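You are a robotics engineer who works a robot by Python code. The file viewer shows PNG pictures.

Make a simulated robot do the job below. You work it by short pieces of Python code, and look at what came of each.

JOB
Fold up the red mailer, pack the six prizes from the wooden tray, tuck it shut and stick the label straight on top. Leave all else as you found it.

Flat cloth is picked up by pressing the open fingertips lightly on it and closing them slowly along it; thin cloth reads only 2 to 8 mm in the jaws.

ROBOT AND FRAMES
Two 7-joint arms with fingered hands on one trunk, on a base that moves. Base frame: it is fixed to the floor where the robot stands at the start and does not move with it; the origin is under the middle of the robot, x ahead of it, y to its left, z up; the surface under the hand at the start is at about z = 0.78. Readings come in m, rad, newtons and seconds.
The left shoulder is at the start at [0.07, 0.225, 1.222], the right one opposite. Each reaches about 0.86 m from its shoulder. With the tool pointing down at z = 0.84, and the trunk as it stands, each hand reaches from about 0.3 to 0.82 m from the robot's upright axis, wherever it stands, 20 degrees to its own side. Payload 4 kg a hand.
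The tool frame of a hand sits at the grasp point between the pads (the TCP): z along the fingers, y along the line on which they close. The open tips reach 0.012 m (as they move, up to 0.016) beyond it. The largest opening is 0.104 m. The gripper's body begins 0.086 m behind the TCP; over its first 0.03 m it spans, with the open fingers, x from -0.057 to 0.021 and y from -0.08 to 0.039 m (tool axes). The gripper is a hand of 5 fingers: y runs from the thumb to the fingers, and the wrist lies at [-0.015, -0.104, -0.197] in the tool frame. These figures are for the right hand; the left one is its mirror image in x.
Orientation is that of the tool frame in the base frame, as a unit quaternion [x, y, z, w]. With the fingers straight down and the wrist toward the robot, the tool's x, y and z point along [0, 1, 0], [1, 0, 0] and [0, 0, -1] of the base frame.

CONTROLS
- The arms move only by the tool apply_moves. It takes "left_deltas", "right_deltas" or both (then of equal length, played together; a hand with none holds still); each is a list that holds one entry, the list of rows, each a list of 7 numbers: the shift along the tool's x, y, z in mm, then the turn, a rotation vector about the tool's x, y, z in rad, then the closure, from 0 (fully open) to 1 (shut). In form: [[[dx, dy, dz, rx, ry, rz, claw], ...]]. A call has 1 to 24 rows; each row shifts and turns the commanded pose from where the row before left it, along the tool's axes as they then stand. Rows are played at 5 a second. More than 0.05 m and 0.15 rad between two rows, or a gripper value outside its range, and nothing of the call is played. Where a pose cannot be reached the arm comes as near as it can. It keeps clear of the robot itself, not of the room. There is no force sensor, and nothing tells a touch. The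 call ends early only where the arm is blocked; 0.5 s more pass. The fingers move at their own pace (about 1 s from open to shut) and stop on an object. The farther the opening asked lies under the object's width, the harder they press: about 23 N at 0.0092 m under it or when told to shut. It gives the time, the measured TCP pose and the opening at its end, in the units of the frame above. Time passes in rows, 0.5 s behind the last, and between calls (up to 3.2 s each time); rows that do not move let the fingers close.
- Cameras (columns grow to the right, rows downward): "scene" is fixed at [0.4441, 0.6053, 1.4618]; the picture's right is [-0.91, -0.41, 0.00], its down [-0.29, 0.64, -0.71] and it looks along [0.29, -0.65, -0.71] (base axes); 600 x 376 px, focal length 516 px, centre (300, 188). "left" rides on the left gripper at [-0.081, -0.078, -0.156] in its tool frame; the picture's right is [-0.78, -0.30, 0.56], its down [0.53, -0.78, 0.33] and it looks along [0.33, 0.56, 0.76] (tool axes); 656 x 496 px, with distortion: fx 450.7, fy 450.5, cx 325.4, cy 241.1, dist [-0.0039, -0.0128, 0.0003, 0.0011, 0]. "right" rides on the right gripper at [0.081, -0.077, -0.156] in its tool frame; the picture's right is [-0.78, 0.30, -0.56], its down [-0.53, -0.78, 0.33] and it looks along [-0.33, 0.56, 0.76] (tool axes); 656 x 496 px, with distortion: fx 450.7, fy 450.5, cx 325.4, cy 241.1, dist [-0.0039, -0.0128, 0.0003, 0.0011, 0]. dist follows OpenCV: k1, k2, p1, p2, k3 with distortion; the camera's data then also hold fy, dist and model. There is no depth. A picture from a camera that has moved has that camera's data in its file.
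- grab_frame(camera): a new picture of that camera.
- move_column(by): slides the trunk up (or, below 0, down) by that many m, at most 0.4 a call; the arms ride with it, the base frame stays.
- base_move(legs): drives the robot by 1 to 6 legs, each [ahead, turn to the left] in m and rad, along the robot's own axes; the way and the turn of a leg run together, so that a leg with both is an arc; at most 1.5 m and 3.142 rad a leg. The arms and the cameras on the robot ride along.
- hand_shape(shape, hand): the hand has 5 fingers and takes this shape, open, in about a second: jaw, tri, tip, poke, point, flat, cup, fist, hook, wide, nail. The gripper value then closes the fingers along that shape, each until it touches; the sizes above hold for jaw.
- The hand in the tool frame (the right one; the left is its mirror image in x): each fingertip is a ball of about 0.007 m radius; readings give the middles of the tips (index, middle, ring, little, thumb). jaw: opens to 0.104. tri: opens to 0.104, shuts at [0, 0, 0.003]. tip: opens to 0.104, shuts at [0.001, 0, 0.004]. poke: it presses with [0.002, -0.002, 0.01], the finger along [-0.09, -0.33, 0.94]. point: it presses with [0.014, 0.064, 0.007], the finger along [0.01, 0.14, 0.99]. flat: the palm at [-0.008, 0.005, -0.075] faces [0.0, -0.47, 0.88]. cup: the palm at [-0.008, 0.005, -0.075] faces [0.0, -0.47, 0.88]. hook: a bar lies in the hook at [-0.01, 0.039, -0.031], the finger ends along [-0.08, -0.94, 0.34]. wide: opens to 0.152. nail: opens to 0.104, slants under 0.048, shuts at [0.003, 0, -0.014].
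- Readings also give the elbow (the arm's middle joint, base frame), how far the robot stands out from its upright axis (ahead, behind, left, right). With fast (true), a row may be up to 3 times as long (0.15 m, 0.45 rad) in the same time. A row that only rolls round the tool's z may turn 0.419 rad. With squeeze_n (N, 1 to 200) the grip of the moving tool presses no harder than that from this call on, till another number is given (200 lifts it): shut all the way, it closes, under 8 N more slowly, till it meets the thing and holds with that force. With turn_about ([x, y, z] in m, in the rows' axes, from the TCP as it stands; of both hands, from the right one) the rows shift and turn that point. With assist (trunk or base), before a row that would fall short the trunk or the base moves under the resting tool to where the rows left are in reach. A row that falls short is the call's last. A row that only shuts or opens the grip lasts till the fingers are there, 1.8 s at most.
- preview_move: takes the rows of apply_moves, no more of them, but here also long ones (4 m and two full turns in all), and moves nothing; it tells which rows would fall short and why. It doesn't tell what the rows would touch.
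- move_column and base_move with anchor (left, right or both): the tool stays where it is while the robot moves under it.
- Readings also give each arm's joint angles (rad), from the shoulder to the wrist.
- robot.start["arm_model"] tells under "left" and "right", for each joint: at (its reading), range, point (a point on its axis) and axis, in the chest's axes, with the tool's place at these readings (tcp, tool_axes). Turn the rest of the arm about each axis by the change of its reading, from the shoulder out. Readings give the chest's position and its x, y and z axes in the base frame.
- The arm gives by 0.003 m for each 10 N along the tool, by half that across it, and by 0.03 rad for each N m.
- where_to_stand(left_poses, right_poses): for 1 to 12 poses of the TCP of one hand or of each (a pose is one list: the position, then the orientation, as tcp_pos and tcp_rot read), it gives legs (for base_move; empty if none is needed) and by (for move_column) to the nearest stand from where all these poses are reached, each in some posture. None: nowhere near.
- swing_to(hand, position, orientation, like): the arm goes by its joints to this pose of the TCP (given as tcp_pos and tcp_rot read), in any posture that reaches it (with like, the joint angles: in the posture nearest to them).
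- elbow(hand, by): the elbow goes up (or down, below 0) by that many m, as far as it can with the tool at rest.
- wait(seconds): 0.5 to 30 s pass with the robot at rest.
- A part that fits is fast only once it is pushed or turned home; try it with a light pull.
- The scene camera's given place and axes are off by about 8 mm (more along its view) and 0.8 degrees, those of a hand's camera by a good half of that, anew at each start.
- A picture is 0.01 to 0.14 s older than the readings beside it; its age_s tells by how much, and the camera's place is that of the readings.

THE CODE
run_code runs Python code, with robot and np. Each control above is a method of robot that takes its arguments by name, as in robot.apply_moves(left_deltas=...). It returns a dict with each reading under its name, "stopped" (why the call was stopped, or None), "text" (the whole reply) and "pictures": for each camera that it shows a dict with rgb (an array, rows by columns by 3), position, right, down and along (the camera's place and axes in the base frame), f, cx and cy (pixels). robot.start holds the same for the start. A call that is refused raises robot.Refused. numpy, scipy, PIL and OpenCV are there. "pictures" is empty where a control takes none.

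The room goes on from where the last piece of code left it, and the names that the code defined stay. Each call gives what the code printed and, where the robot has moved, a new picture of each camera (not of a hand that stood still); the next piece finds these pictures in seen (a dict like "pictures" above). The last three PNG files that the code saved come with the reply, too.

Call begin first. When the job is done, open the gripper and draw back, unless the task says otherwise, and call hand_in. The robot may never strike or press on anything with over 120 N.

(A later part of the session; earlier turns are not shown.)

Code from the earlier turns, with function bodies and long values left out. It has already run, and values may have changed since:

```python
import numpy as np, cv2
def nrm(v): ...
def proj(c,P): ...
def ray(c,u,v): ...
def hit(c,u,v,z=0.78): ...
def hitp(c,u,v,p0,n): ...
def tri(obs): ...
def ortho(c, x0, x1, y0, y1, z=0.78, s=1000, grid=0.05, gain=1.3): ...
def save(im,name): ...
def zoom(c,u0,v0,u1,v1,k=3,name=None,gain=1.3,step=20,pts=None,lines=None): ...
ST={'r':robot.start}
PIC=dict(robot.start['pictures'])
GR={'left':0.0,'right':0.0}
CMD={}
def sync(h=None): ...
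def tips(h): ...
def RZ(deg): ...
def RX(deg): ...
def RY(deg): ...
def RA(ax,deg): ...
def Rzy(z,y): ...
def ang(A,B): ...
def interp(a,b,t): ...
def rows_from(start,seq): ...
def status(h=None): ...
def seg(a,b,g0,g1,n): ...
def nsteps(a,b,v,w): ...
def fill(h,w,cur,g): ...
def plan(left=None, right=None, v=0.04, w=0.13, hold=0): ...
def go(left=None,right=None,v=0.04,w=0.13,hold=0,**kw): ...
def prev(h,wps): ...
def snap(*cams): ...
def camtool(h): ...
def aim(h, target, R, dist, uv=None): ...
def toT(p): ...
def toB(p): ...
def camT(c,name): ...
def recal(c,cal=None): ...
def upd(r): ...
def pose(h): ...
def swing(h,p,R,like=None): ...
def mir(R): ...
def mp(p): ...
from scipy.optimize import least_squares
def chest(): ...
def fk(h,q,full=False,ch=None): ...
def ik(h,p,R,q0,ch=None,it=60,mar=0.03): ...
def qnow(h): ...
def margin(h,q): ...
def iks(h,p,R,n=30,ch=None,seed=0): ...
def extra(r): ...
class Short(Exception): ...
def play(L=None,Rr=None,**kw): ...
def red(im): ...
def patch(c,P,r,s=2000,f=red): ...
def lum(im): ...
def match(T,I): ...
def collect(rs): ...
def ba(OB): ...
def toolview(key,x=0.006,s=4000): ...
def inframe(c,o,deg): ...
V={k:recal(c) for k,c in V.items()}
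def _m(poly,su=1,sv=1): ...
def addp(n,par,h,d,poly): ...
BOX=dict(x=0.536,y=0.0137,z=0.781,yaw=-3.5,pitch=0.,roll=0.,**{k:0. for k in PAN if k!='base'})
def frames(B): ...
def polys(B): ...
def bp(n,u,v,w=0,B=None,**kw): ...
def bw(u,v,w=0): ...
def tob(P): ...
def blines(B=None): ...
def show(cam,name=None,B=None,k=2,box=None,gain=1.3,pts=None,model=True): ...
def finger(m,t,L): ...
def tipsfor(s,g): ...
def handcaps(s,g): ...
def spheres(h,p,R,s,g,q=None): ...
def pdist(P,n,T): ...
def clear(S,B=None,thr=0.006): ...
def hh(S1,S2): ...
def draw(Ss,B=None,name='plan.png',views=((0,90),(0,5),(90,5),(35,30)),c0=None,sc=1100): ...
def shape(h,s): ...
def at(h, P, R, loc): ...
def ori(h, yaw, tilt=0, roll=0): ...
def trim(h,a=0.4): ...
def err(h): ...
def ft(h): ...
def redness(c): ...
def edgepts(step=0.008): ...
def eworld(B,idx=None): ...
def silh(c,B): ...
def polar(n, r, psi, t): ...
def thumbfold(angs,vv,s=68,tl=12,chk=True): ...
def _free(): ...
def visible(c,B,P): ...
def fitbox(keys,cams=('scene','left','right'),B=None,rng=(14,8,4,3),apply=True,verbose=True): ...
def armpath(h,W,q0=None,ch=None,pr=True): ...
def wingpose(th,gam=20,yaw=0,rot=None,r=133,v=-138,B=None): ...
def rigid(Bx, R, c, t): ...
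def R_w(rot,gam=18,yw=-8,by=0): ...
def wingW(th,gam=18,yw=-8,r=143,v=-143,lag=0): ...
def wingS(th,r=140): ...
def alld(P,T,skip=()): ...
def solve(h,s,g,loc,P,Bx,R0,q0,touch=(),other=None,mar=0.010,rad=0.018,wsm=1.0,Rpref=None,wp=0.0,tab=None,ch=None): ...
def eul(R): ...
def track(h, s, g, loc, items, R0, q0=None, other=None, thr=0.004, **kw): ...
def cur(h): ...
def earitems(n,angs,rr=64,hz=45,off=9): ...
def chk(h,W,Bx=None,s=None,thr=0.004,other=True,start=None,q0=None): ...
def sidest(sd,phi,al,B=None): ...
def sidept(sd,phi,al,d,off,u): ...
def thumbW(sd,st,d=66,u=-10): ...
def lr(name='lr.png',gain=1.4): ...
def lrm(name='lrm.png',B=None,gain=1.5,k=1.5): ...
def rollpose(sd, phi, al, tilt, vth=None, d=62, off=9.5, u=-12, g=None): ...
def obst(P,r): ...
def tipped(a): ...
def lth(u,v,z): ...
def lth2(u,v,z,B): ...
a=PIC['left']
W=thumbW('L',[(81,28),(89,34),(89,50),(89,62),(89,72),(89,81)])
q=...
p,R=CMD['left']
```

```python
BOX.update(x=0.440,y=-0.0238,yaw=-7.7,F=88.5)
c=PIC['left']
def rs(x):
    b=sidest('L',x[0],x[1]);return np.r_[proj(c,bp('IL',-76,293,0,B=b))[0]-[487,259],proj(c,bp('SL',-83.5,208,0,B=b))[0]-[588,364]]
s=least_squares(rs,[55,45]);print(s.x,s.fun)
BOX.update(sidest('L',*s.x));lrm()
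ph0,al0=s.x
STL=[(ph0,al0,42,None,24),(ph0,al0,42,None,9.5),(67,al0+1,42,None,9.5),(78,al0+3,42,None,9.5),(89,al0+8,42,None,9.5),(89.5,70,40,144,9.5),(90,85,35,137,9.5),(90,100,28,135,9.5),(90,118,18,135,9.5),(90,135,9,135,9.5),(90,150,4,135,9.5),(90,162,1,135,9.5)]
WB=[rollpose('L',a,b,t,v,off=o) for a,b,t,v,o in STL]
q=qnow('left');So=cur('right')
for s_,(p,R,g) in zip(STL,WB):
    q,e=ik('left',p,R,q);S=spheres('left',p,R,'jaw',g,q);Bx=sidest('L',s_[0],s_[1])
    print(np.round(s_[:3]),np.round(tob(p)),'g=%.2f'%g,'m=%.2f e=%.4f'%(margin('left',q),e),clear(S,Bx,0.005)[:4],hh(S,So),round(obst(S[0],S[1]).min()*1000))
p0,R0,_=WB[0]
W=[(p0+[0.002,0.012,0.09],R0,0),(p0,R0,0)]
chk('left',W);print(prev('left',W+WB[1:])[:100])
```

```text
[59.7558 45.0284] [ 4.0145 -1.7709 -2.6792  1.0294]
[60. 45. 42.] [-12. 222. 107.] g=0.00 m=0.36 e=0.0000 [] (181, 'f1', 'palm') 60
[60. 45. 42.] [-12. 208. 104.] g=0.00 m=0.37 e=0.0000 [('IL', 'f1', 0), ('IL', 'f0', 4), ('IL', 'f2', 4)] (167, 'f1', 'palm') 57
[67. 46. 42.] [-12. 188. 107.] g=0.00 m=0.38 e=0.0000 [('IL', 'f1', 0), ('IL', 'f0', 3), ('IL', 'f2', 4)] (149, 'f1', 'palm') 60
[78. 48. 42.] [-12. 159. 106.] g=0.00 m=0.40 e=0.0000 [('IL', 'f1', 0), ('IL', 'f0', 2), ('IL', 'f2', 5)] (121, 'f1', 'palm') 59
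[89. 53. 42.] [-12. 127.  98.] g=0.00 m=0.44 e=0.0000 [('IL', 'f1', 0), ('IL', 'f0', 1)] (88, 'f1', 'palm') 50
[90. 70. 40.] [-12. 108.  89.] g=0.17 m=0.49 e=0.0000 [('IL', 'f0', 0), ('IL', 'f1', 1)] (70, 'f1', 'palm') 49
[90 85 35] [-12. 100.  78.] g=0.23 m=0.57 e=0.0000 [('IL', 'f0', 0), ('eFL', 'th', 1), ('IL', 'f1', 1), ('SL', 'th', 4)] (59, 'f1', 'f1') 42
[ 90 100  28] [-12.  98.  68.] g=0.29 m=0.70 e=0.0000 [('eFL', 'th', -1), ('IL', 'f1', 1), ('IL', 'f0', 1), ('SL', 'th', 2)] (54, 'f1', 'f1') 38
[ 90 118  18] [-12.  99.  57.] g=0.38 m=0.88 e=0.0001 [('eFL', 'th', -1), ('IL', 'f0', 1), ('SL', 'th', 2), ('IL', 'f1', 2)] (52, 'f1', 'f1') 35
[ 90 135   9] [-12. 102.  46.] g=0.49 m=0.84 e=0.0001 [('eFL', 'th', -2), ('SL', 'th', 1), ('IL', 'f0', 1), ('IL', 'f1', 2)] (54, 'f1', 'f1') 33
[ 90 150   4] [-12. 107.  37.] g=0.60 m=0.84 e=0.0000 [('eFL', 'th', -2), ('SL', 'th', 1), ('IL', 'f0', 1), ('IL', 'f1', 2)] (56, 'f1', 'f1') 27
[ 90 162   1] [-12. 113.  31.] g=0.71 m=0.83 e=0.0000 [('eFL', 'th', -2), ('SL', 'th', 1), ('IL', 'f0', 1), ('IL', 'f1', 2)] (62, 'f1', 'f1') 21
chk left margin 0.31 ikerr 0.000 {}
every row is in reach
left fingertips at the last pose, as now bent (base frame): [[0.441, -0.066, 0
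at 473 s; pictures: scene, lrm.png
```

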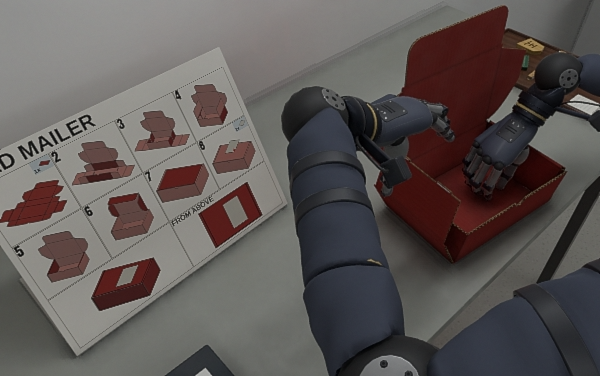

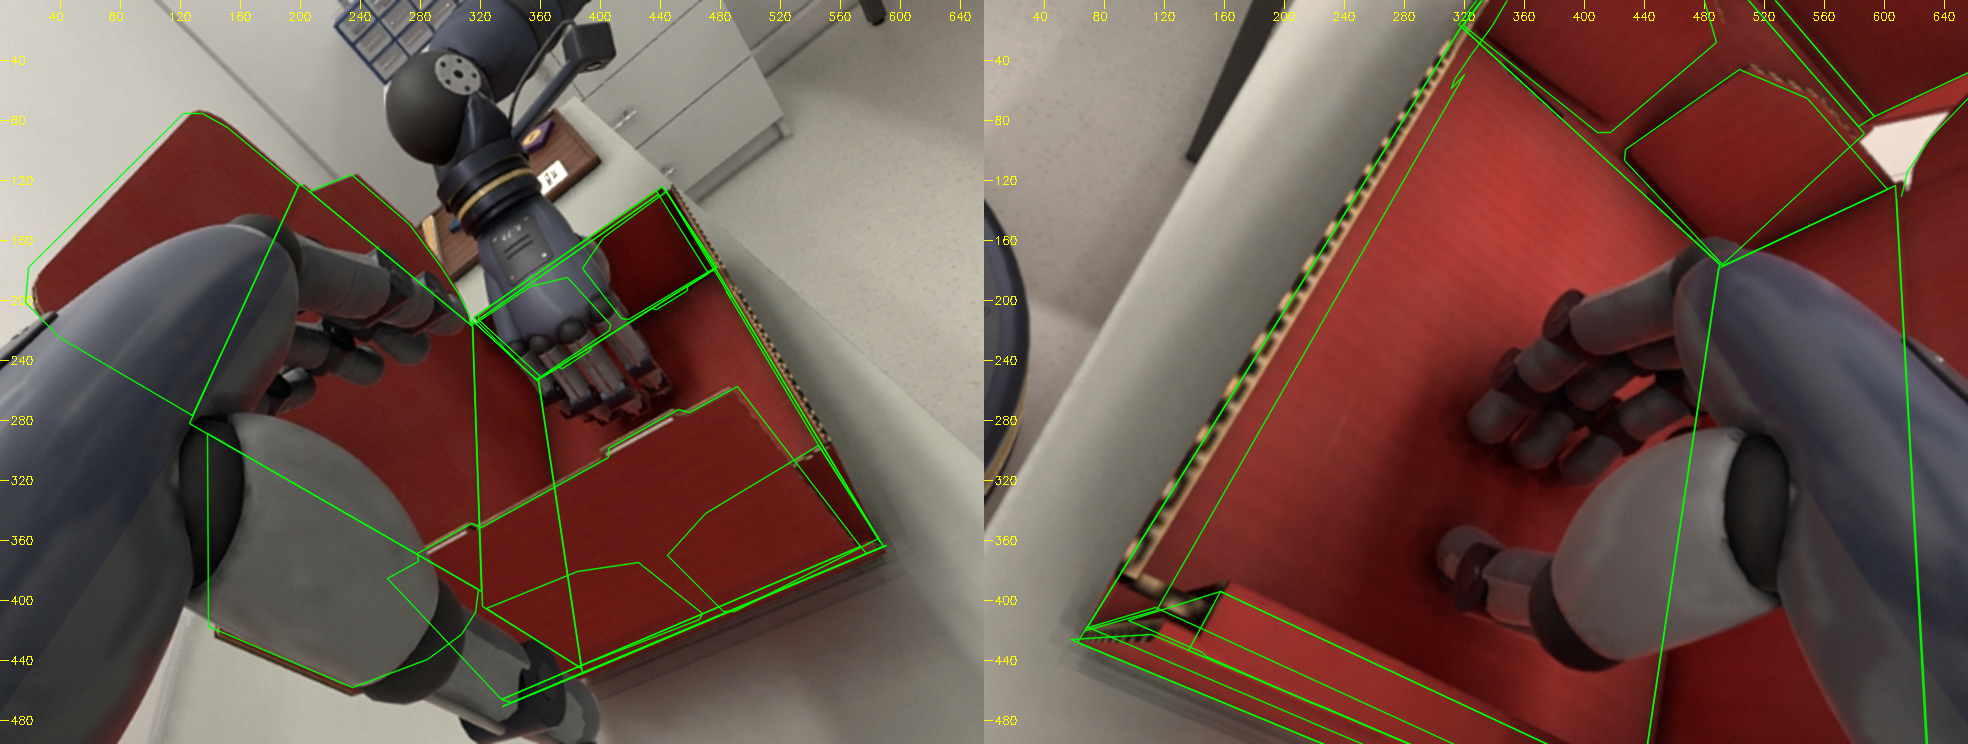

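```python
BOX.update(F=85.5)
go(left=W,v=0.03); status('left')
go(left=WB[1:6],v=0.012,squeeze_n=30);print(err('left'),err('right'))
snap('left','right');b=fitbox(['x','y','yaw'],B={**BOX,'SL':90,'rL':35,'IL':35,'eFL':90,'eBL':90},cams=('left','right'),apply=False)
go(left=WB[6:8],v=0.010); print(err('left'),err('right'),ST['r']['left_finger_gap'],GR['left'])
go(left=WB[8:10],v=0.010)
snap();status();print(ft('left'))
BOX.update(SL=90,rL=67,IL=67,eFL=90,eBL=90,F=88)
fitbox(['x','y','yaw','lid','IL'])
lrm()
```

```text
left p=[0.4579 0.1954 0.8875] gap=0.0997 q=[ 0.63  0.89 -0.9   1.31  2.5  -1.37 -1.8 ] err(mm)=[ 0.1 -2.  -0.9] ang=0.004
[ 1.2  0.1 -2.2] [1.  2.4 5.6]
fit x=0.4394(0.1) y=-0.0256(0.1) yaw=-8.0(0.0) med 0.75 [('left', 98), ('right', 20)]
[ 0.4  0.  -1. ] [-0.5  0.8  6.5] 0.0717 0.2898700493512839
left p=[0.4439 0.0773 0.8261] gap=0.0552 q=[ 0.9   0.76 -1.32  1.67  1.78 -0.91 -1.12] err(mm)=[ 2.  -1.8 -1.1] ang=0.009
right p=[ 0.4233 -0.0764  0.7945] gap=0.0307 q=[ 0.51  0.62 -0.91  1.81  1.14 -1.11 -0.66] err(mm)=[-0.5  0.6  6.5] ang=0.006
[[ -6.3  36.    3.3]
 [ 10.8  36.5   4.5]
 [ 28.4  33.4  -0.3]
 [ 42.8  33.8 -11.9]
 [ -0.6 -31.6   2.5]]
fit x=0.4385(0.1) y=-0.0243(0.1) yaw=-7.5(0.1) lid=-1.4(0.1) IL=65.3(0.2) med 0.52 [('scene', 242), ('left', 52), ('right', 7)]
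at 481 s; pictures: scene, left, lrm.png
```

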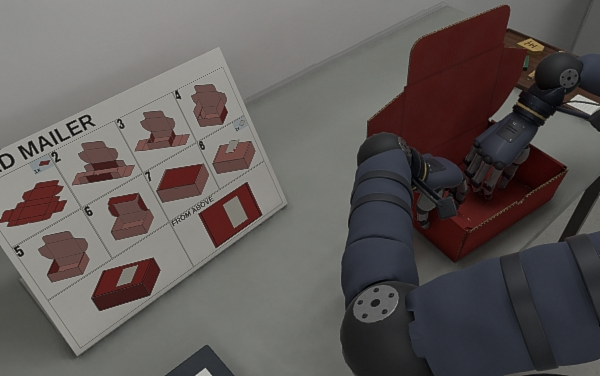

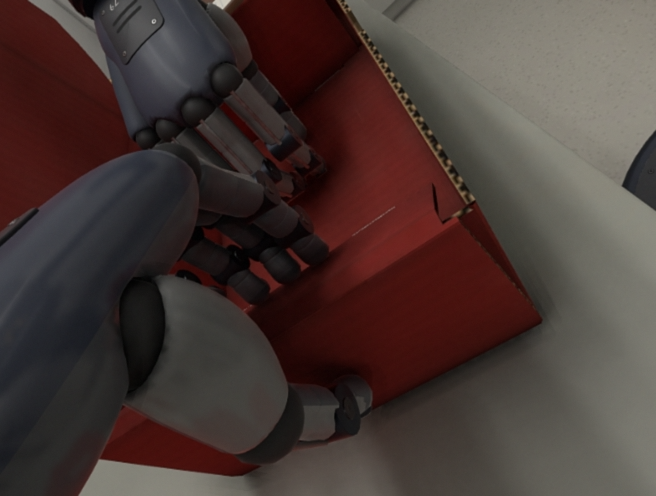

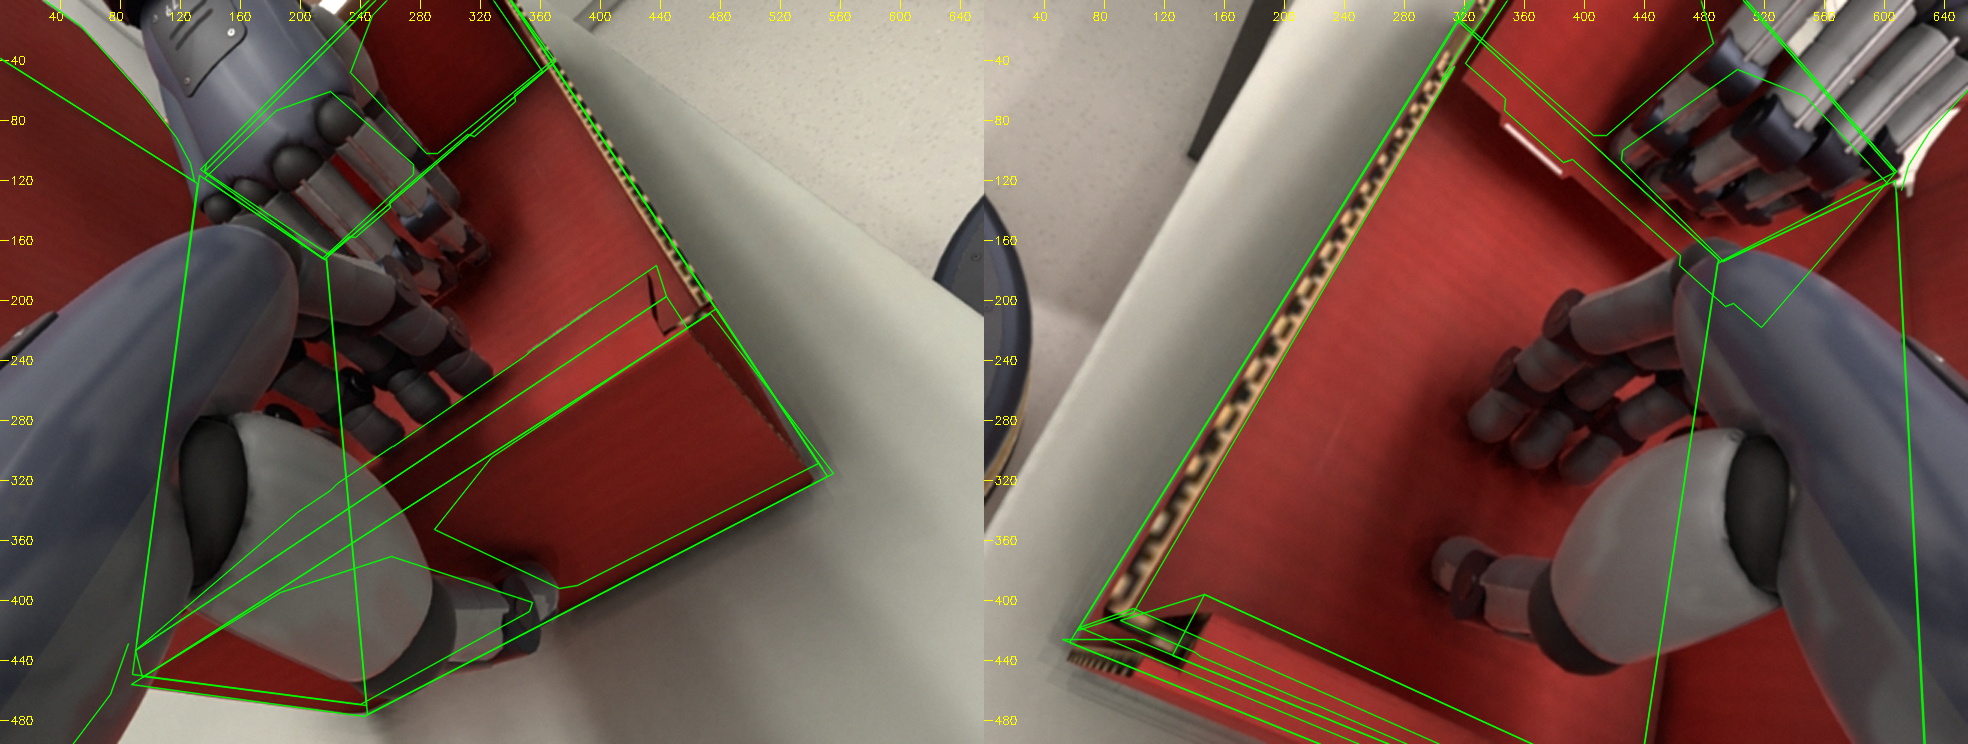

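```python
BOX.update(x=0.439,y=-0.025,yaw=-7.8)
WB=[rollpose('L',a,b,t,v,off=o) for a,b,t,v,o in STL]
go(left=WB[10:12],v=0.006); print(err('left'),err('right'),ST['r']['left_finger_gap'],GR['left'])
Rf=ori('left',-90+BOX['yaw'],0)
for v_,z_,g_ in [(116.5,32,0.84),(119,34,0.94),(120.5,36,1.0)]:
    go(left=[(bw(-12,v_,z_),Rf,g_)],v=0.002,hold=2);print(err('left'),err('right'),ST['r']['left_finger_gap'],np.round(ft('left')[:,1]))
snap()
save(np.hstack([zoom(PIC['right'],280,0,550,200,3,gain=2.2),zoom(PIC['left'],300,130,570,330,3,gain=2.2)]),'tab.png')
```

```text
[ 1.8  0.5 -0.8] [-0.5  1.2  6.5] 0.0324 0.7056278463872278
[ 2.2 -1.  -0.8] [-0.5  1.   6.5] 0.0233 [ 18.  18.  18.  17. -15.]
[ 1.  -1.9 -3.2] [-0.5  1.1  6.5] 0.0201 [ 16.  17.  16.  16. -13.]
[ 0.3  0.1 -3.5] [1.1 1.6 7.4] 0.0155 [ 13.  14.  15.  13. -10.]
at 486 s; pictures: scene, left, tab.png
```

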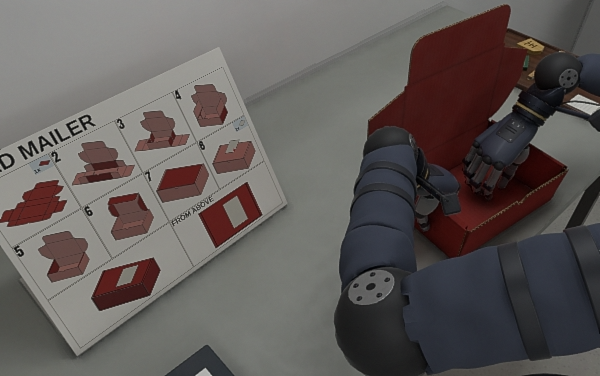

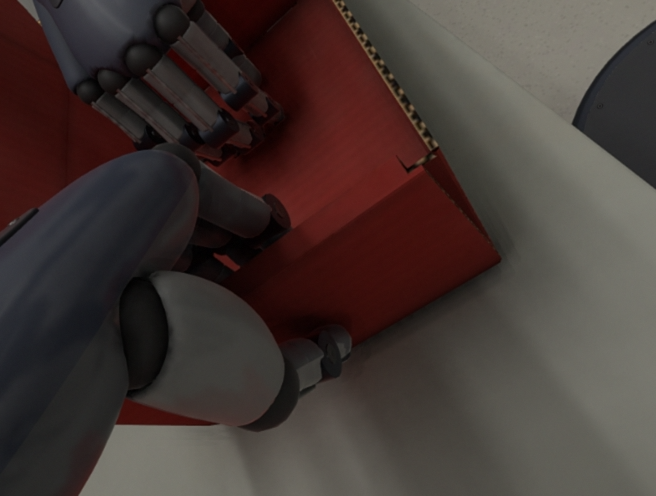

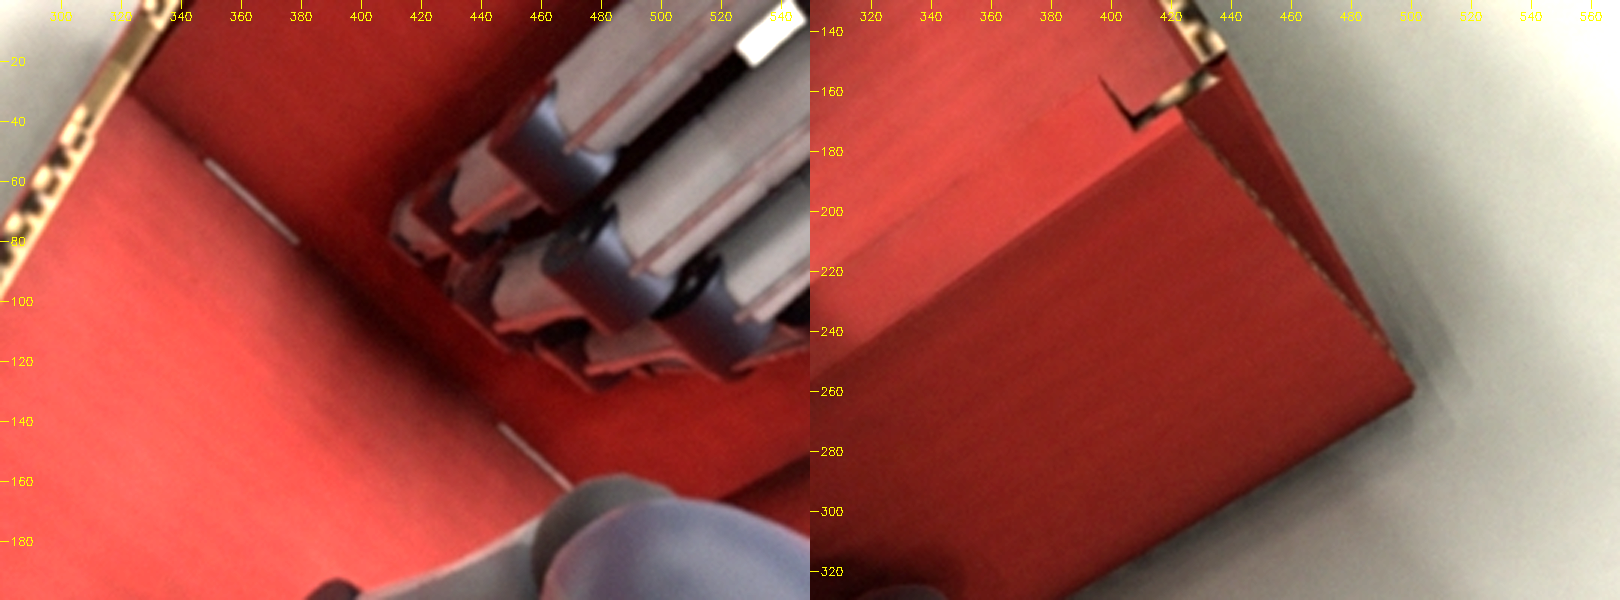

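```python
for v_,z_,g_ in [(121,38,1.0),(121.5,40,1.0)]:
    go(left=[(bw(-12,v_,z_),Rf,g_)],v=0.002,hold=3);print(err('left'),err('right'),ST['r']['left_finger_gap'],np.round(ft('left')[:,1]))
    if ST['r']['left_finger_gap']<0.0108: break
snap()
save(np.hstack([zoom(PIC['right'],280,0,550,200,3,gain=2.2),zoom(PIC['left'],300,130,570,330,3,gain=2.2)]),'tab.png')
```

```text
[ 1.7 -1.1 -4.7] [1.1 1.4 7.7] 0.01 [ 10.  10.  15.  10. -10.]
at 488 s; pictures: scene, left, tab.png
```

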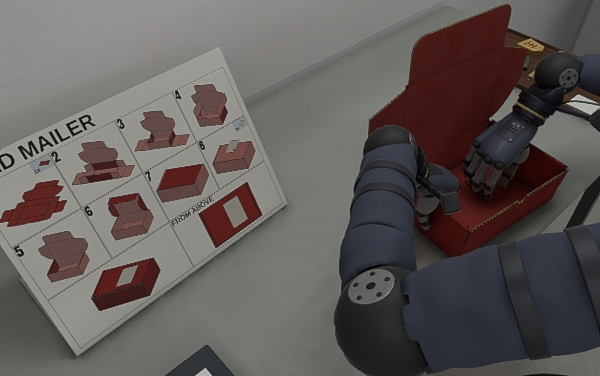

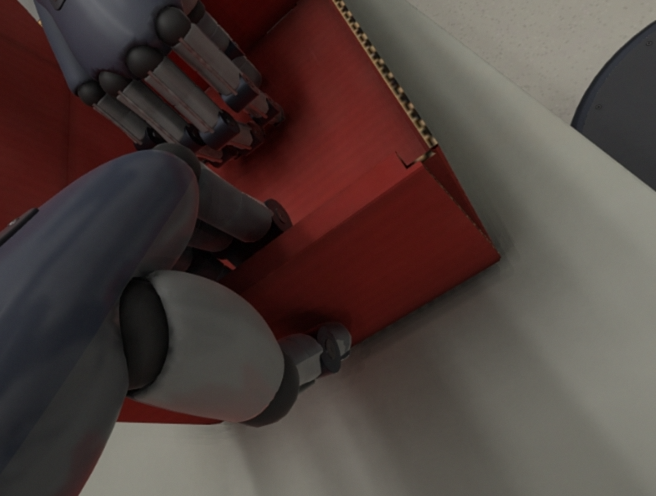

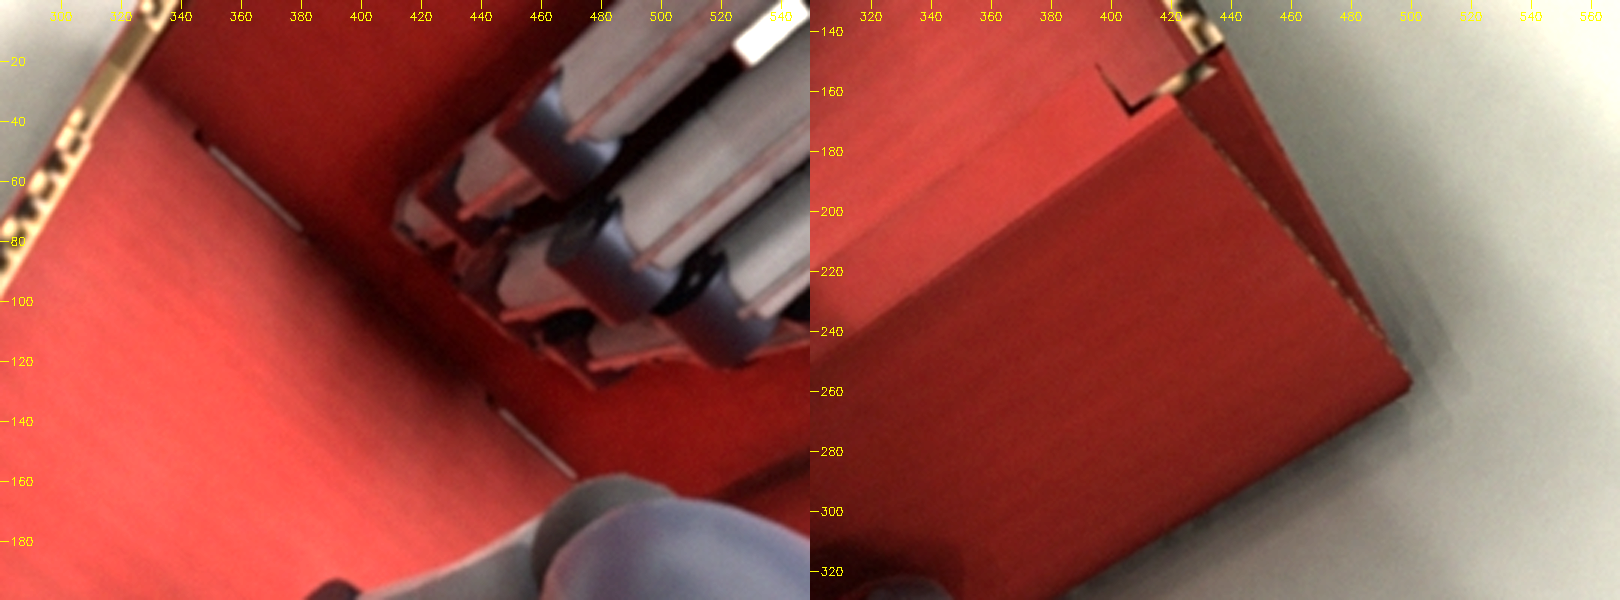

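```python
for z_ in (33,30,27):
    go(left=[(bw(-12,121,z_),Rf,1.0)],v=0.002,hold=1); print(z_,err('left'),err('right'),ST['r']['left_finger_gap'])
    if err('left')[2]>0.8: break
snap('right');a=PIC['right']
go(left=[(bw(-12,120.5,z_+3),Rf,0.72)],hold=2); print(err('left'),err('right'),ST['r']['left_finger_gap'])
snap('right')
save(np.hstack([zoom(a,280,0,550,200,3,gain=2.2),zoom(PIC['right'],280,0,550,200,3,gain=2.2)]),'tab.png')
go(left=[(bw(-12,120.5,60),Rf,0.65),(bw(-20,125,170),Rf,0.65)],v=0.025)
p,R=CMD['right']
go(right=[(p+[0,0,0.03],R),(bw(-20,-70,130),R),(bw(-20,-125,170),R)],v=0.03)
snap();status()
BOX.update(SL=90,rL=89,IL=91,eFL=90,eBL=90,F=87)
fitbox(['x','y','yaw','F','B','lid'])
lrm()
```

```text
33 [ 0.7  1.  -2.7] [1.2 1.4 7.3] 0.0101
30 [0.7 0.6 0. ] [1.1 1.2 7.4] 0.0101
27 [ 0.6 -0.6  3.2] [0.9 1.  7.5] 0.01
[ 0.  -0.9 -3.2] [0.9 0.6 6.3] 0.0273
left p=[0.4363 0.1001 0.9488] gap=0.0359 q=[ 1.17  0.85 -1.3   1.92  1.74 -1.12 -0.77] err(mm)=[ 0.1 -1.5 -2.2] ang=0.005
right p=[ 0.4028 -0.1461  0.9511] gap=0.0295 q=[ 0.63  0.88 -0.69  2.13  1.45 -1.34 -0.51] err(mm)=[0.6 0.  0.1] ang=0.002
fit x=0.4408(0.2) y=-0.0265(0.1) yaw=-8.0(0.1) F=86.2(0.2) B=87.8(0.3) lid=-0.1(0.4) med 0.67 [('scene', 178), ('left', 175), ('right', 167)]
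at 495 s; pictures: scene, right, left, tab.png, lrm.png
```

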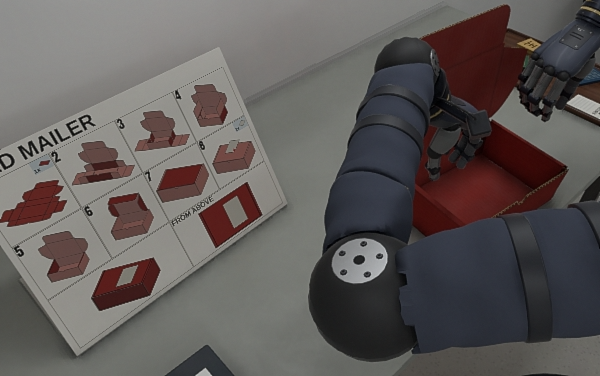

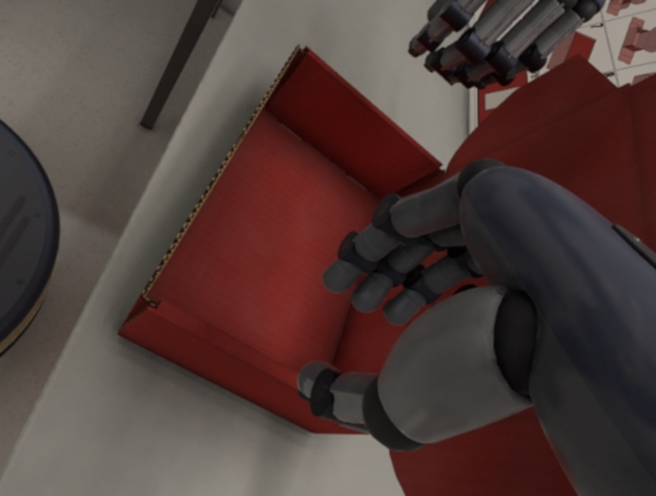

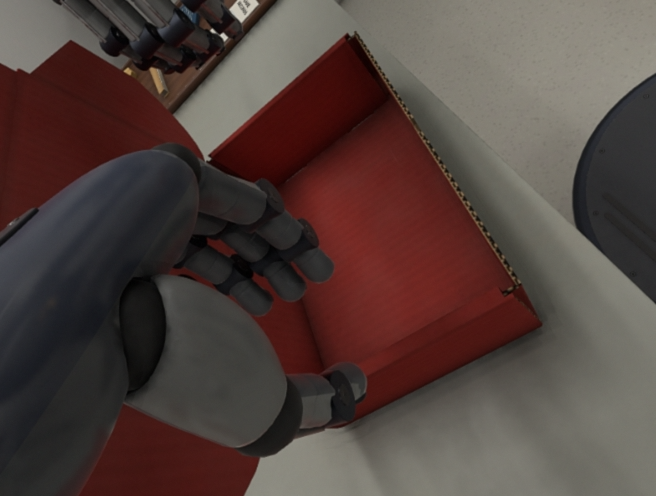

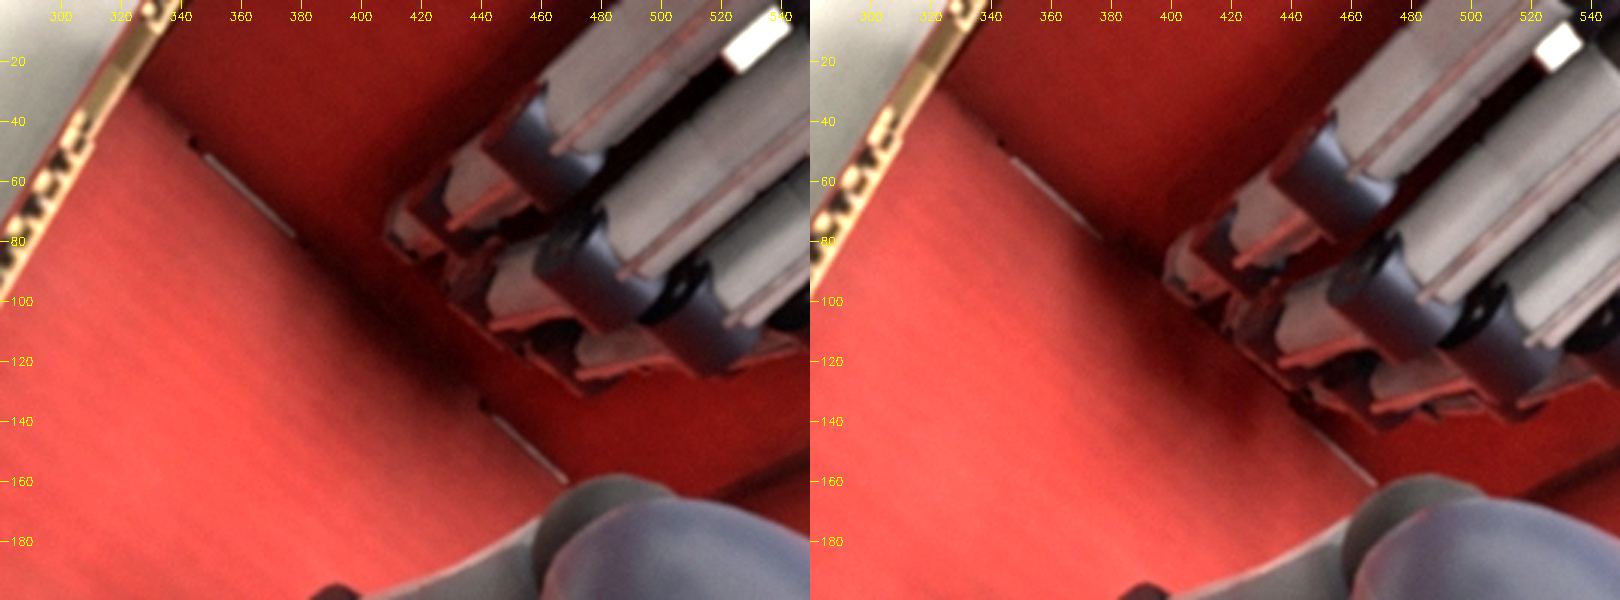

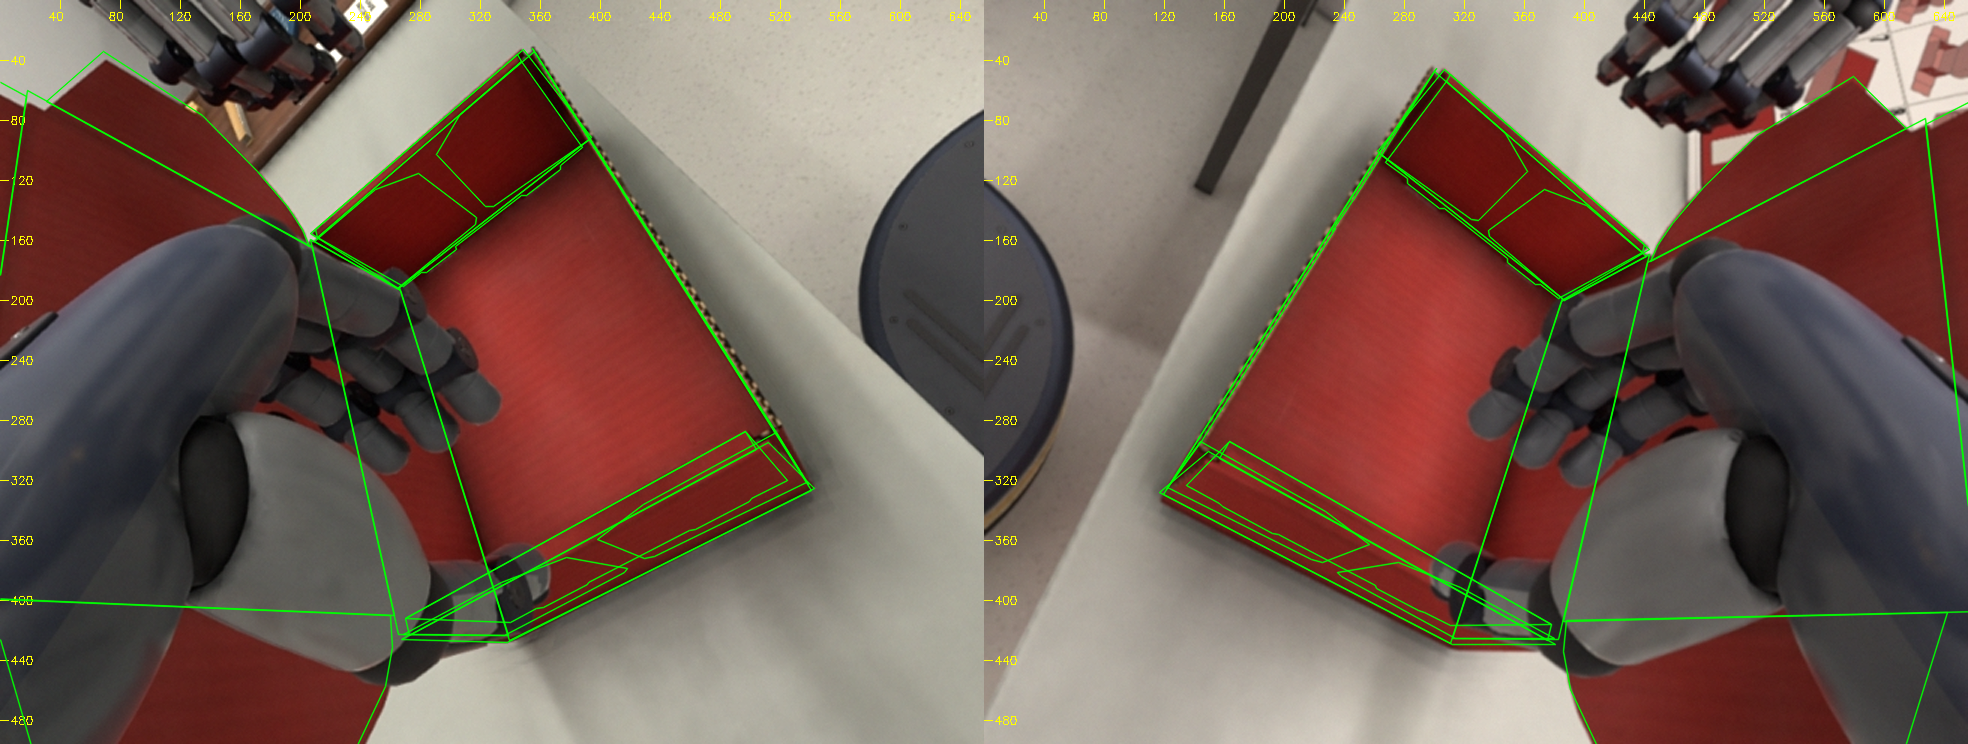

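```python
Rl=ori('left',-70,10)
go(left=[([0.42,0.22,1.0],Rl,0.65)],v=0.04)
Rv=ori('right',20,0)
pv=aim('right',[0.53,-0.53,0.79],Rv,0.42,uv=(200,190))
print(pv);W=[([0.40,-0.28,1.0],ori('right',55,0),1.0),(pv,Rv,1.0)]
chk('right',W);print(prev('right',W)[:60])
go(right=W,v=0.045)
snap();status();V['t1']=PIC['right']
save(ortho(PIC['right'],0.30,0.80,-0.72,-0.36,z=0.79,s=2200,gain=1.5),'o1.png')
save(V['b_r']['rgb'],'old.png')
```

```text
[ 0.4085 -0.6348  0.988 ]
chk right margin 0.29 ikerr 0.000 {}
every row is in reach
right fingertips at the last pose, as 
left p=[0.4211 0.2194 0.9987] gap=0.0361 q=[ 1.03  1.39 -1.14  2.14  1.91 -0.83 -0.69] err(mm)=[ 1.1 -0.6 -1.3] ang=0.010
right p=[ 0.4099 -0.6345  0.9853] gap=0.0000 q=[ 0.53  1.78 -0.9   1.36  2.42 -0.84 -1.05] err(mm)=[ 1.4  0.4 -2.7] ang=0.005
at 500 s; pictures: scene, right, left, o1.png, old.png
```

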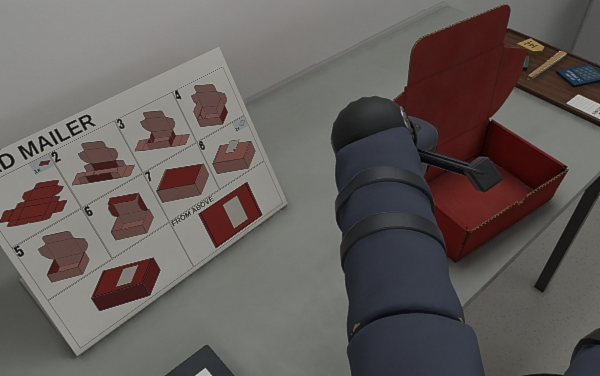

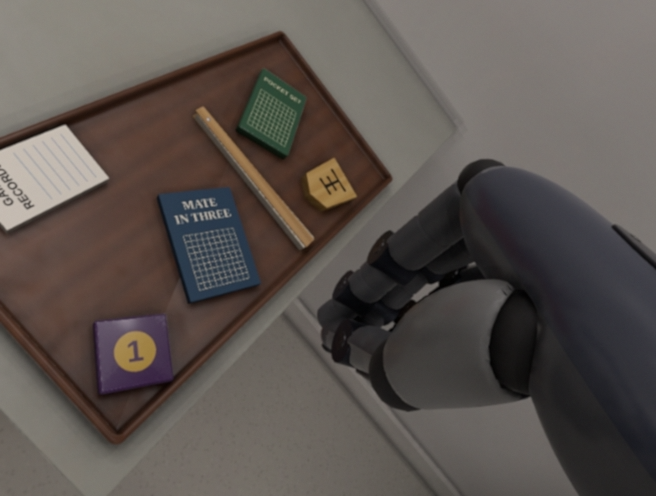

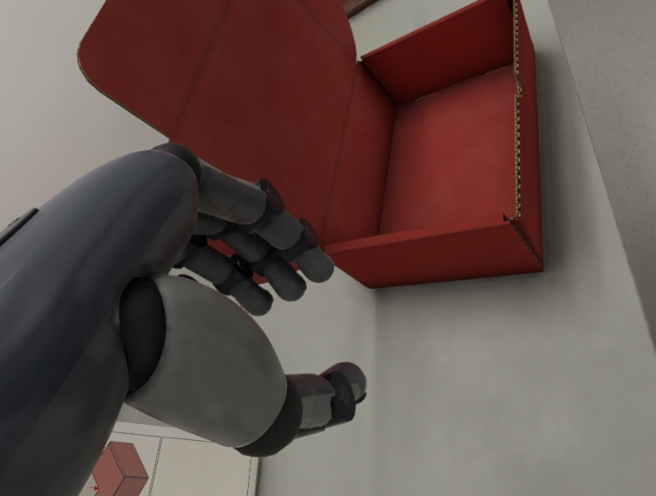

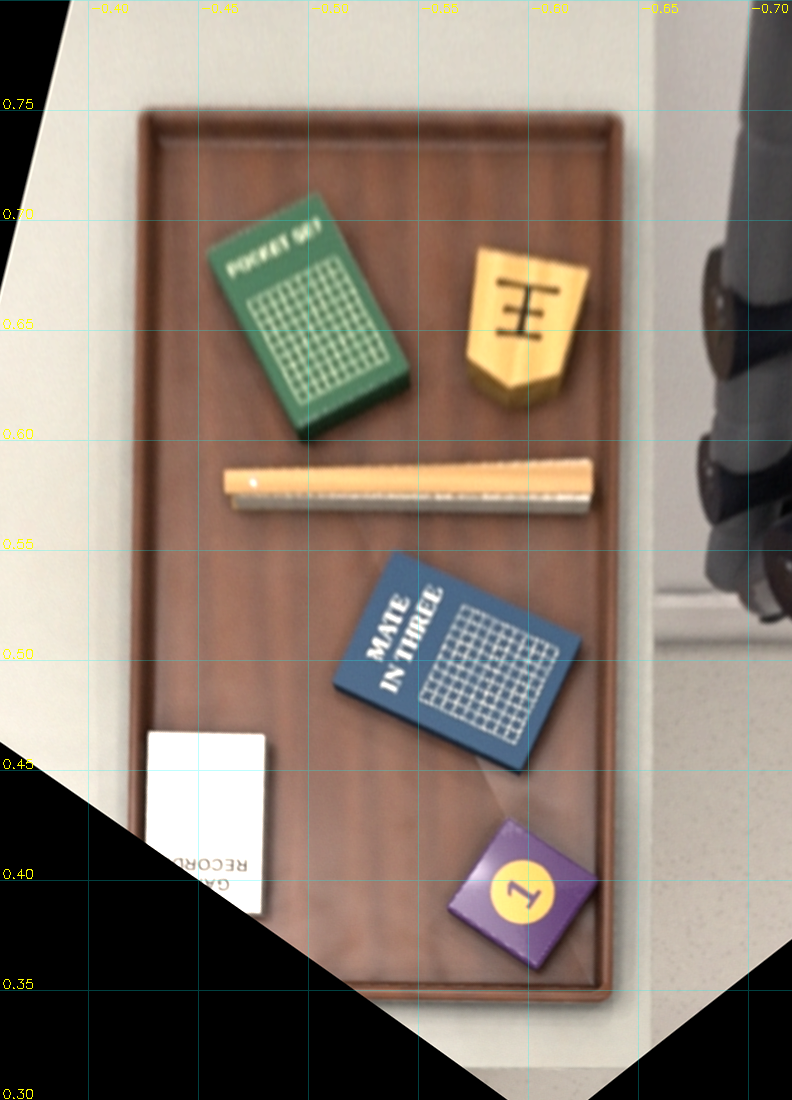

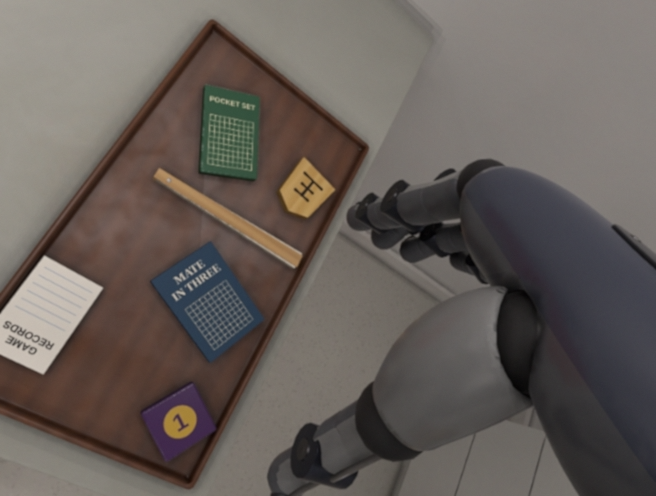

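```python
views={'t2':(ori('right',20,0),[0.63,-0.54,0.79],0.33,(190,200)),'t3':(ori('right',-25,0),[0.45,-0.53,0.79],0.34,(200,170)),'t4':(ori('right',75,5),[0.46,-0.52,0.79],0.36,(190,200))}
for k,(R,t,d,uv) in views.items():
    p=aim('right',t,R,d,uv=uv);print(k,p,prev('right',[(p,R,1.0)])[:60].replace('\n',' '));
    if chk('right',[(p,R,1.0)]): break
    go(right=[(p,R,1.0)],v=0.045,hold=1);snap('right');V[k]=PIC['right'];print(V[k]['position'])
save(np.hstack([np.clip(V[k]['rgb']*1.3,0,255).astype(np.uint8) for k in views if k in V]),'views.png')
```

```text
t2 [ 0.5641 -0.6318  0.9176] every row is in reach right fingertips at the last pose, as 
chk right margin 0.53 ikerr 0.000 {}
[ 0.4593 -0.5758  1.0739]
t3 [ 0.3147 -0.5432  0.9144] every row is in reach right fingertips at the last pose, as 
chk right margin 0.36 ikerr 0.000 {}
[ 0.2806 -0.4305  1.0698]
t4 [ 0.4886 -0.6537  0.9332] right hand would fall short: row 1 (row 1: the arm is stretc
chk right margin 0.03 ikerr 0.107 {}
NOTE: ['right hand out of reach, approached as far as the arm can: row 13 (row 13: the arm is stretched; short by 0.013 m and 0.105 rad)']
left p=[0.4216 0.2188 0.9977] gap=0.0361 q=[ 1.03  1.39 -1.14  2.14  1.91 -0.84 -0.68] err(mm)=[ 1.6 -1.2 -2.3] ang=0.011
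right p=[ 0.4641 -0.6355  0.9308] gap=0.0000 q=[ 1.2   1.02 -0.87  0.18 -1.32  1.74  1.2 ] err(mm)=[-24.5  18.2  -2.4] ang=0.228
Traceback (most recent call last):
  File "code116", line 5, in <module>
    go(right=[(p,R,1.0)],v=0.045,hold=1);snap('right');V[k]=PIC['right'];print(V[k]['position'])
    ~~^^^^^^^^^^^^^^^^^^^^^^^^^^^^^^^^^^
Short
at 508 s; pictures: scene, right
```

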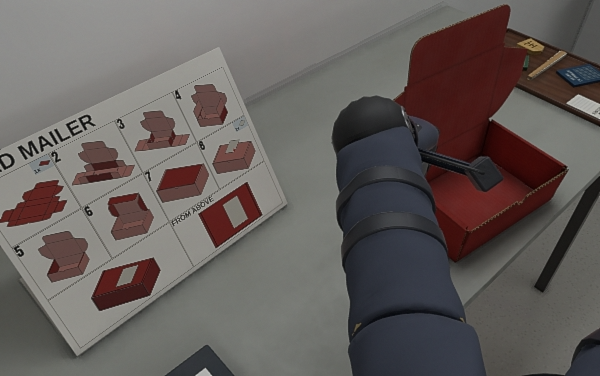

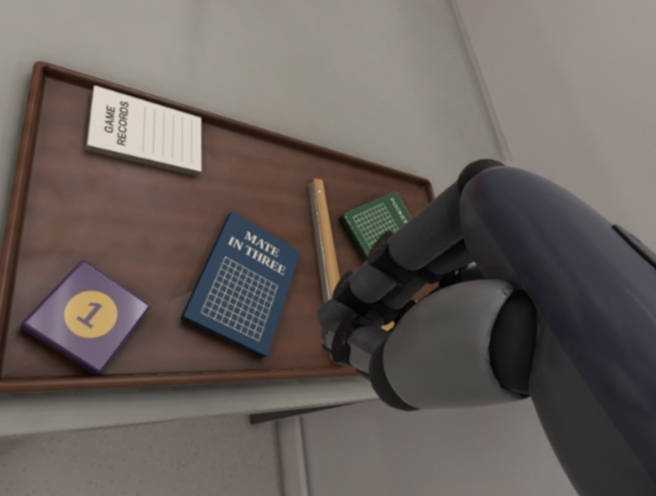

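```python
snap('right');V['t4']=PIC['right']
Rv=ori('right',10,5);pv=np.array([0.42,-0.45,1.0])
qs=iks('right',pv,Rv,n=20);qs=[q for q in qs if q[5]<0 and q[1]<1.3];print(np.round(qs[:3],2))
swing('right',pv,Rv,like=qs[0]);status('right')
for k in ('t2','t3','t4'): zoom(V[k],0,0,500,420,2.5,k+'.png',gain=1.4)
```

```text
[[-0.68  1.17  0.8   2.1   1.3  -1.06  0.06]
 [-0.38  1.02  0.66  2.1   1.22 -1.26 -0.01]
 [-0.29  0.95  0.64  2.1   1.18 -1.35 -0.04]]
right p=[ 0.4184 -0.4505  0.9994] gap=0.0000 q=[-0.64  1.15  0.78  2.11  1.29 -1.1   0.04] err(mm)=[0. 0. 0.] ang=0.000
at 513 s; pictures: scene, right, t2.png, t3.png, t4.png
```

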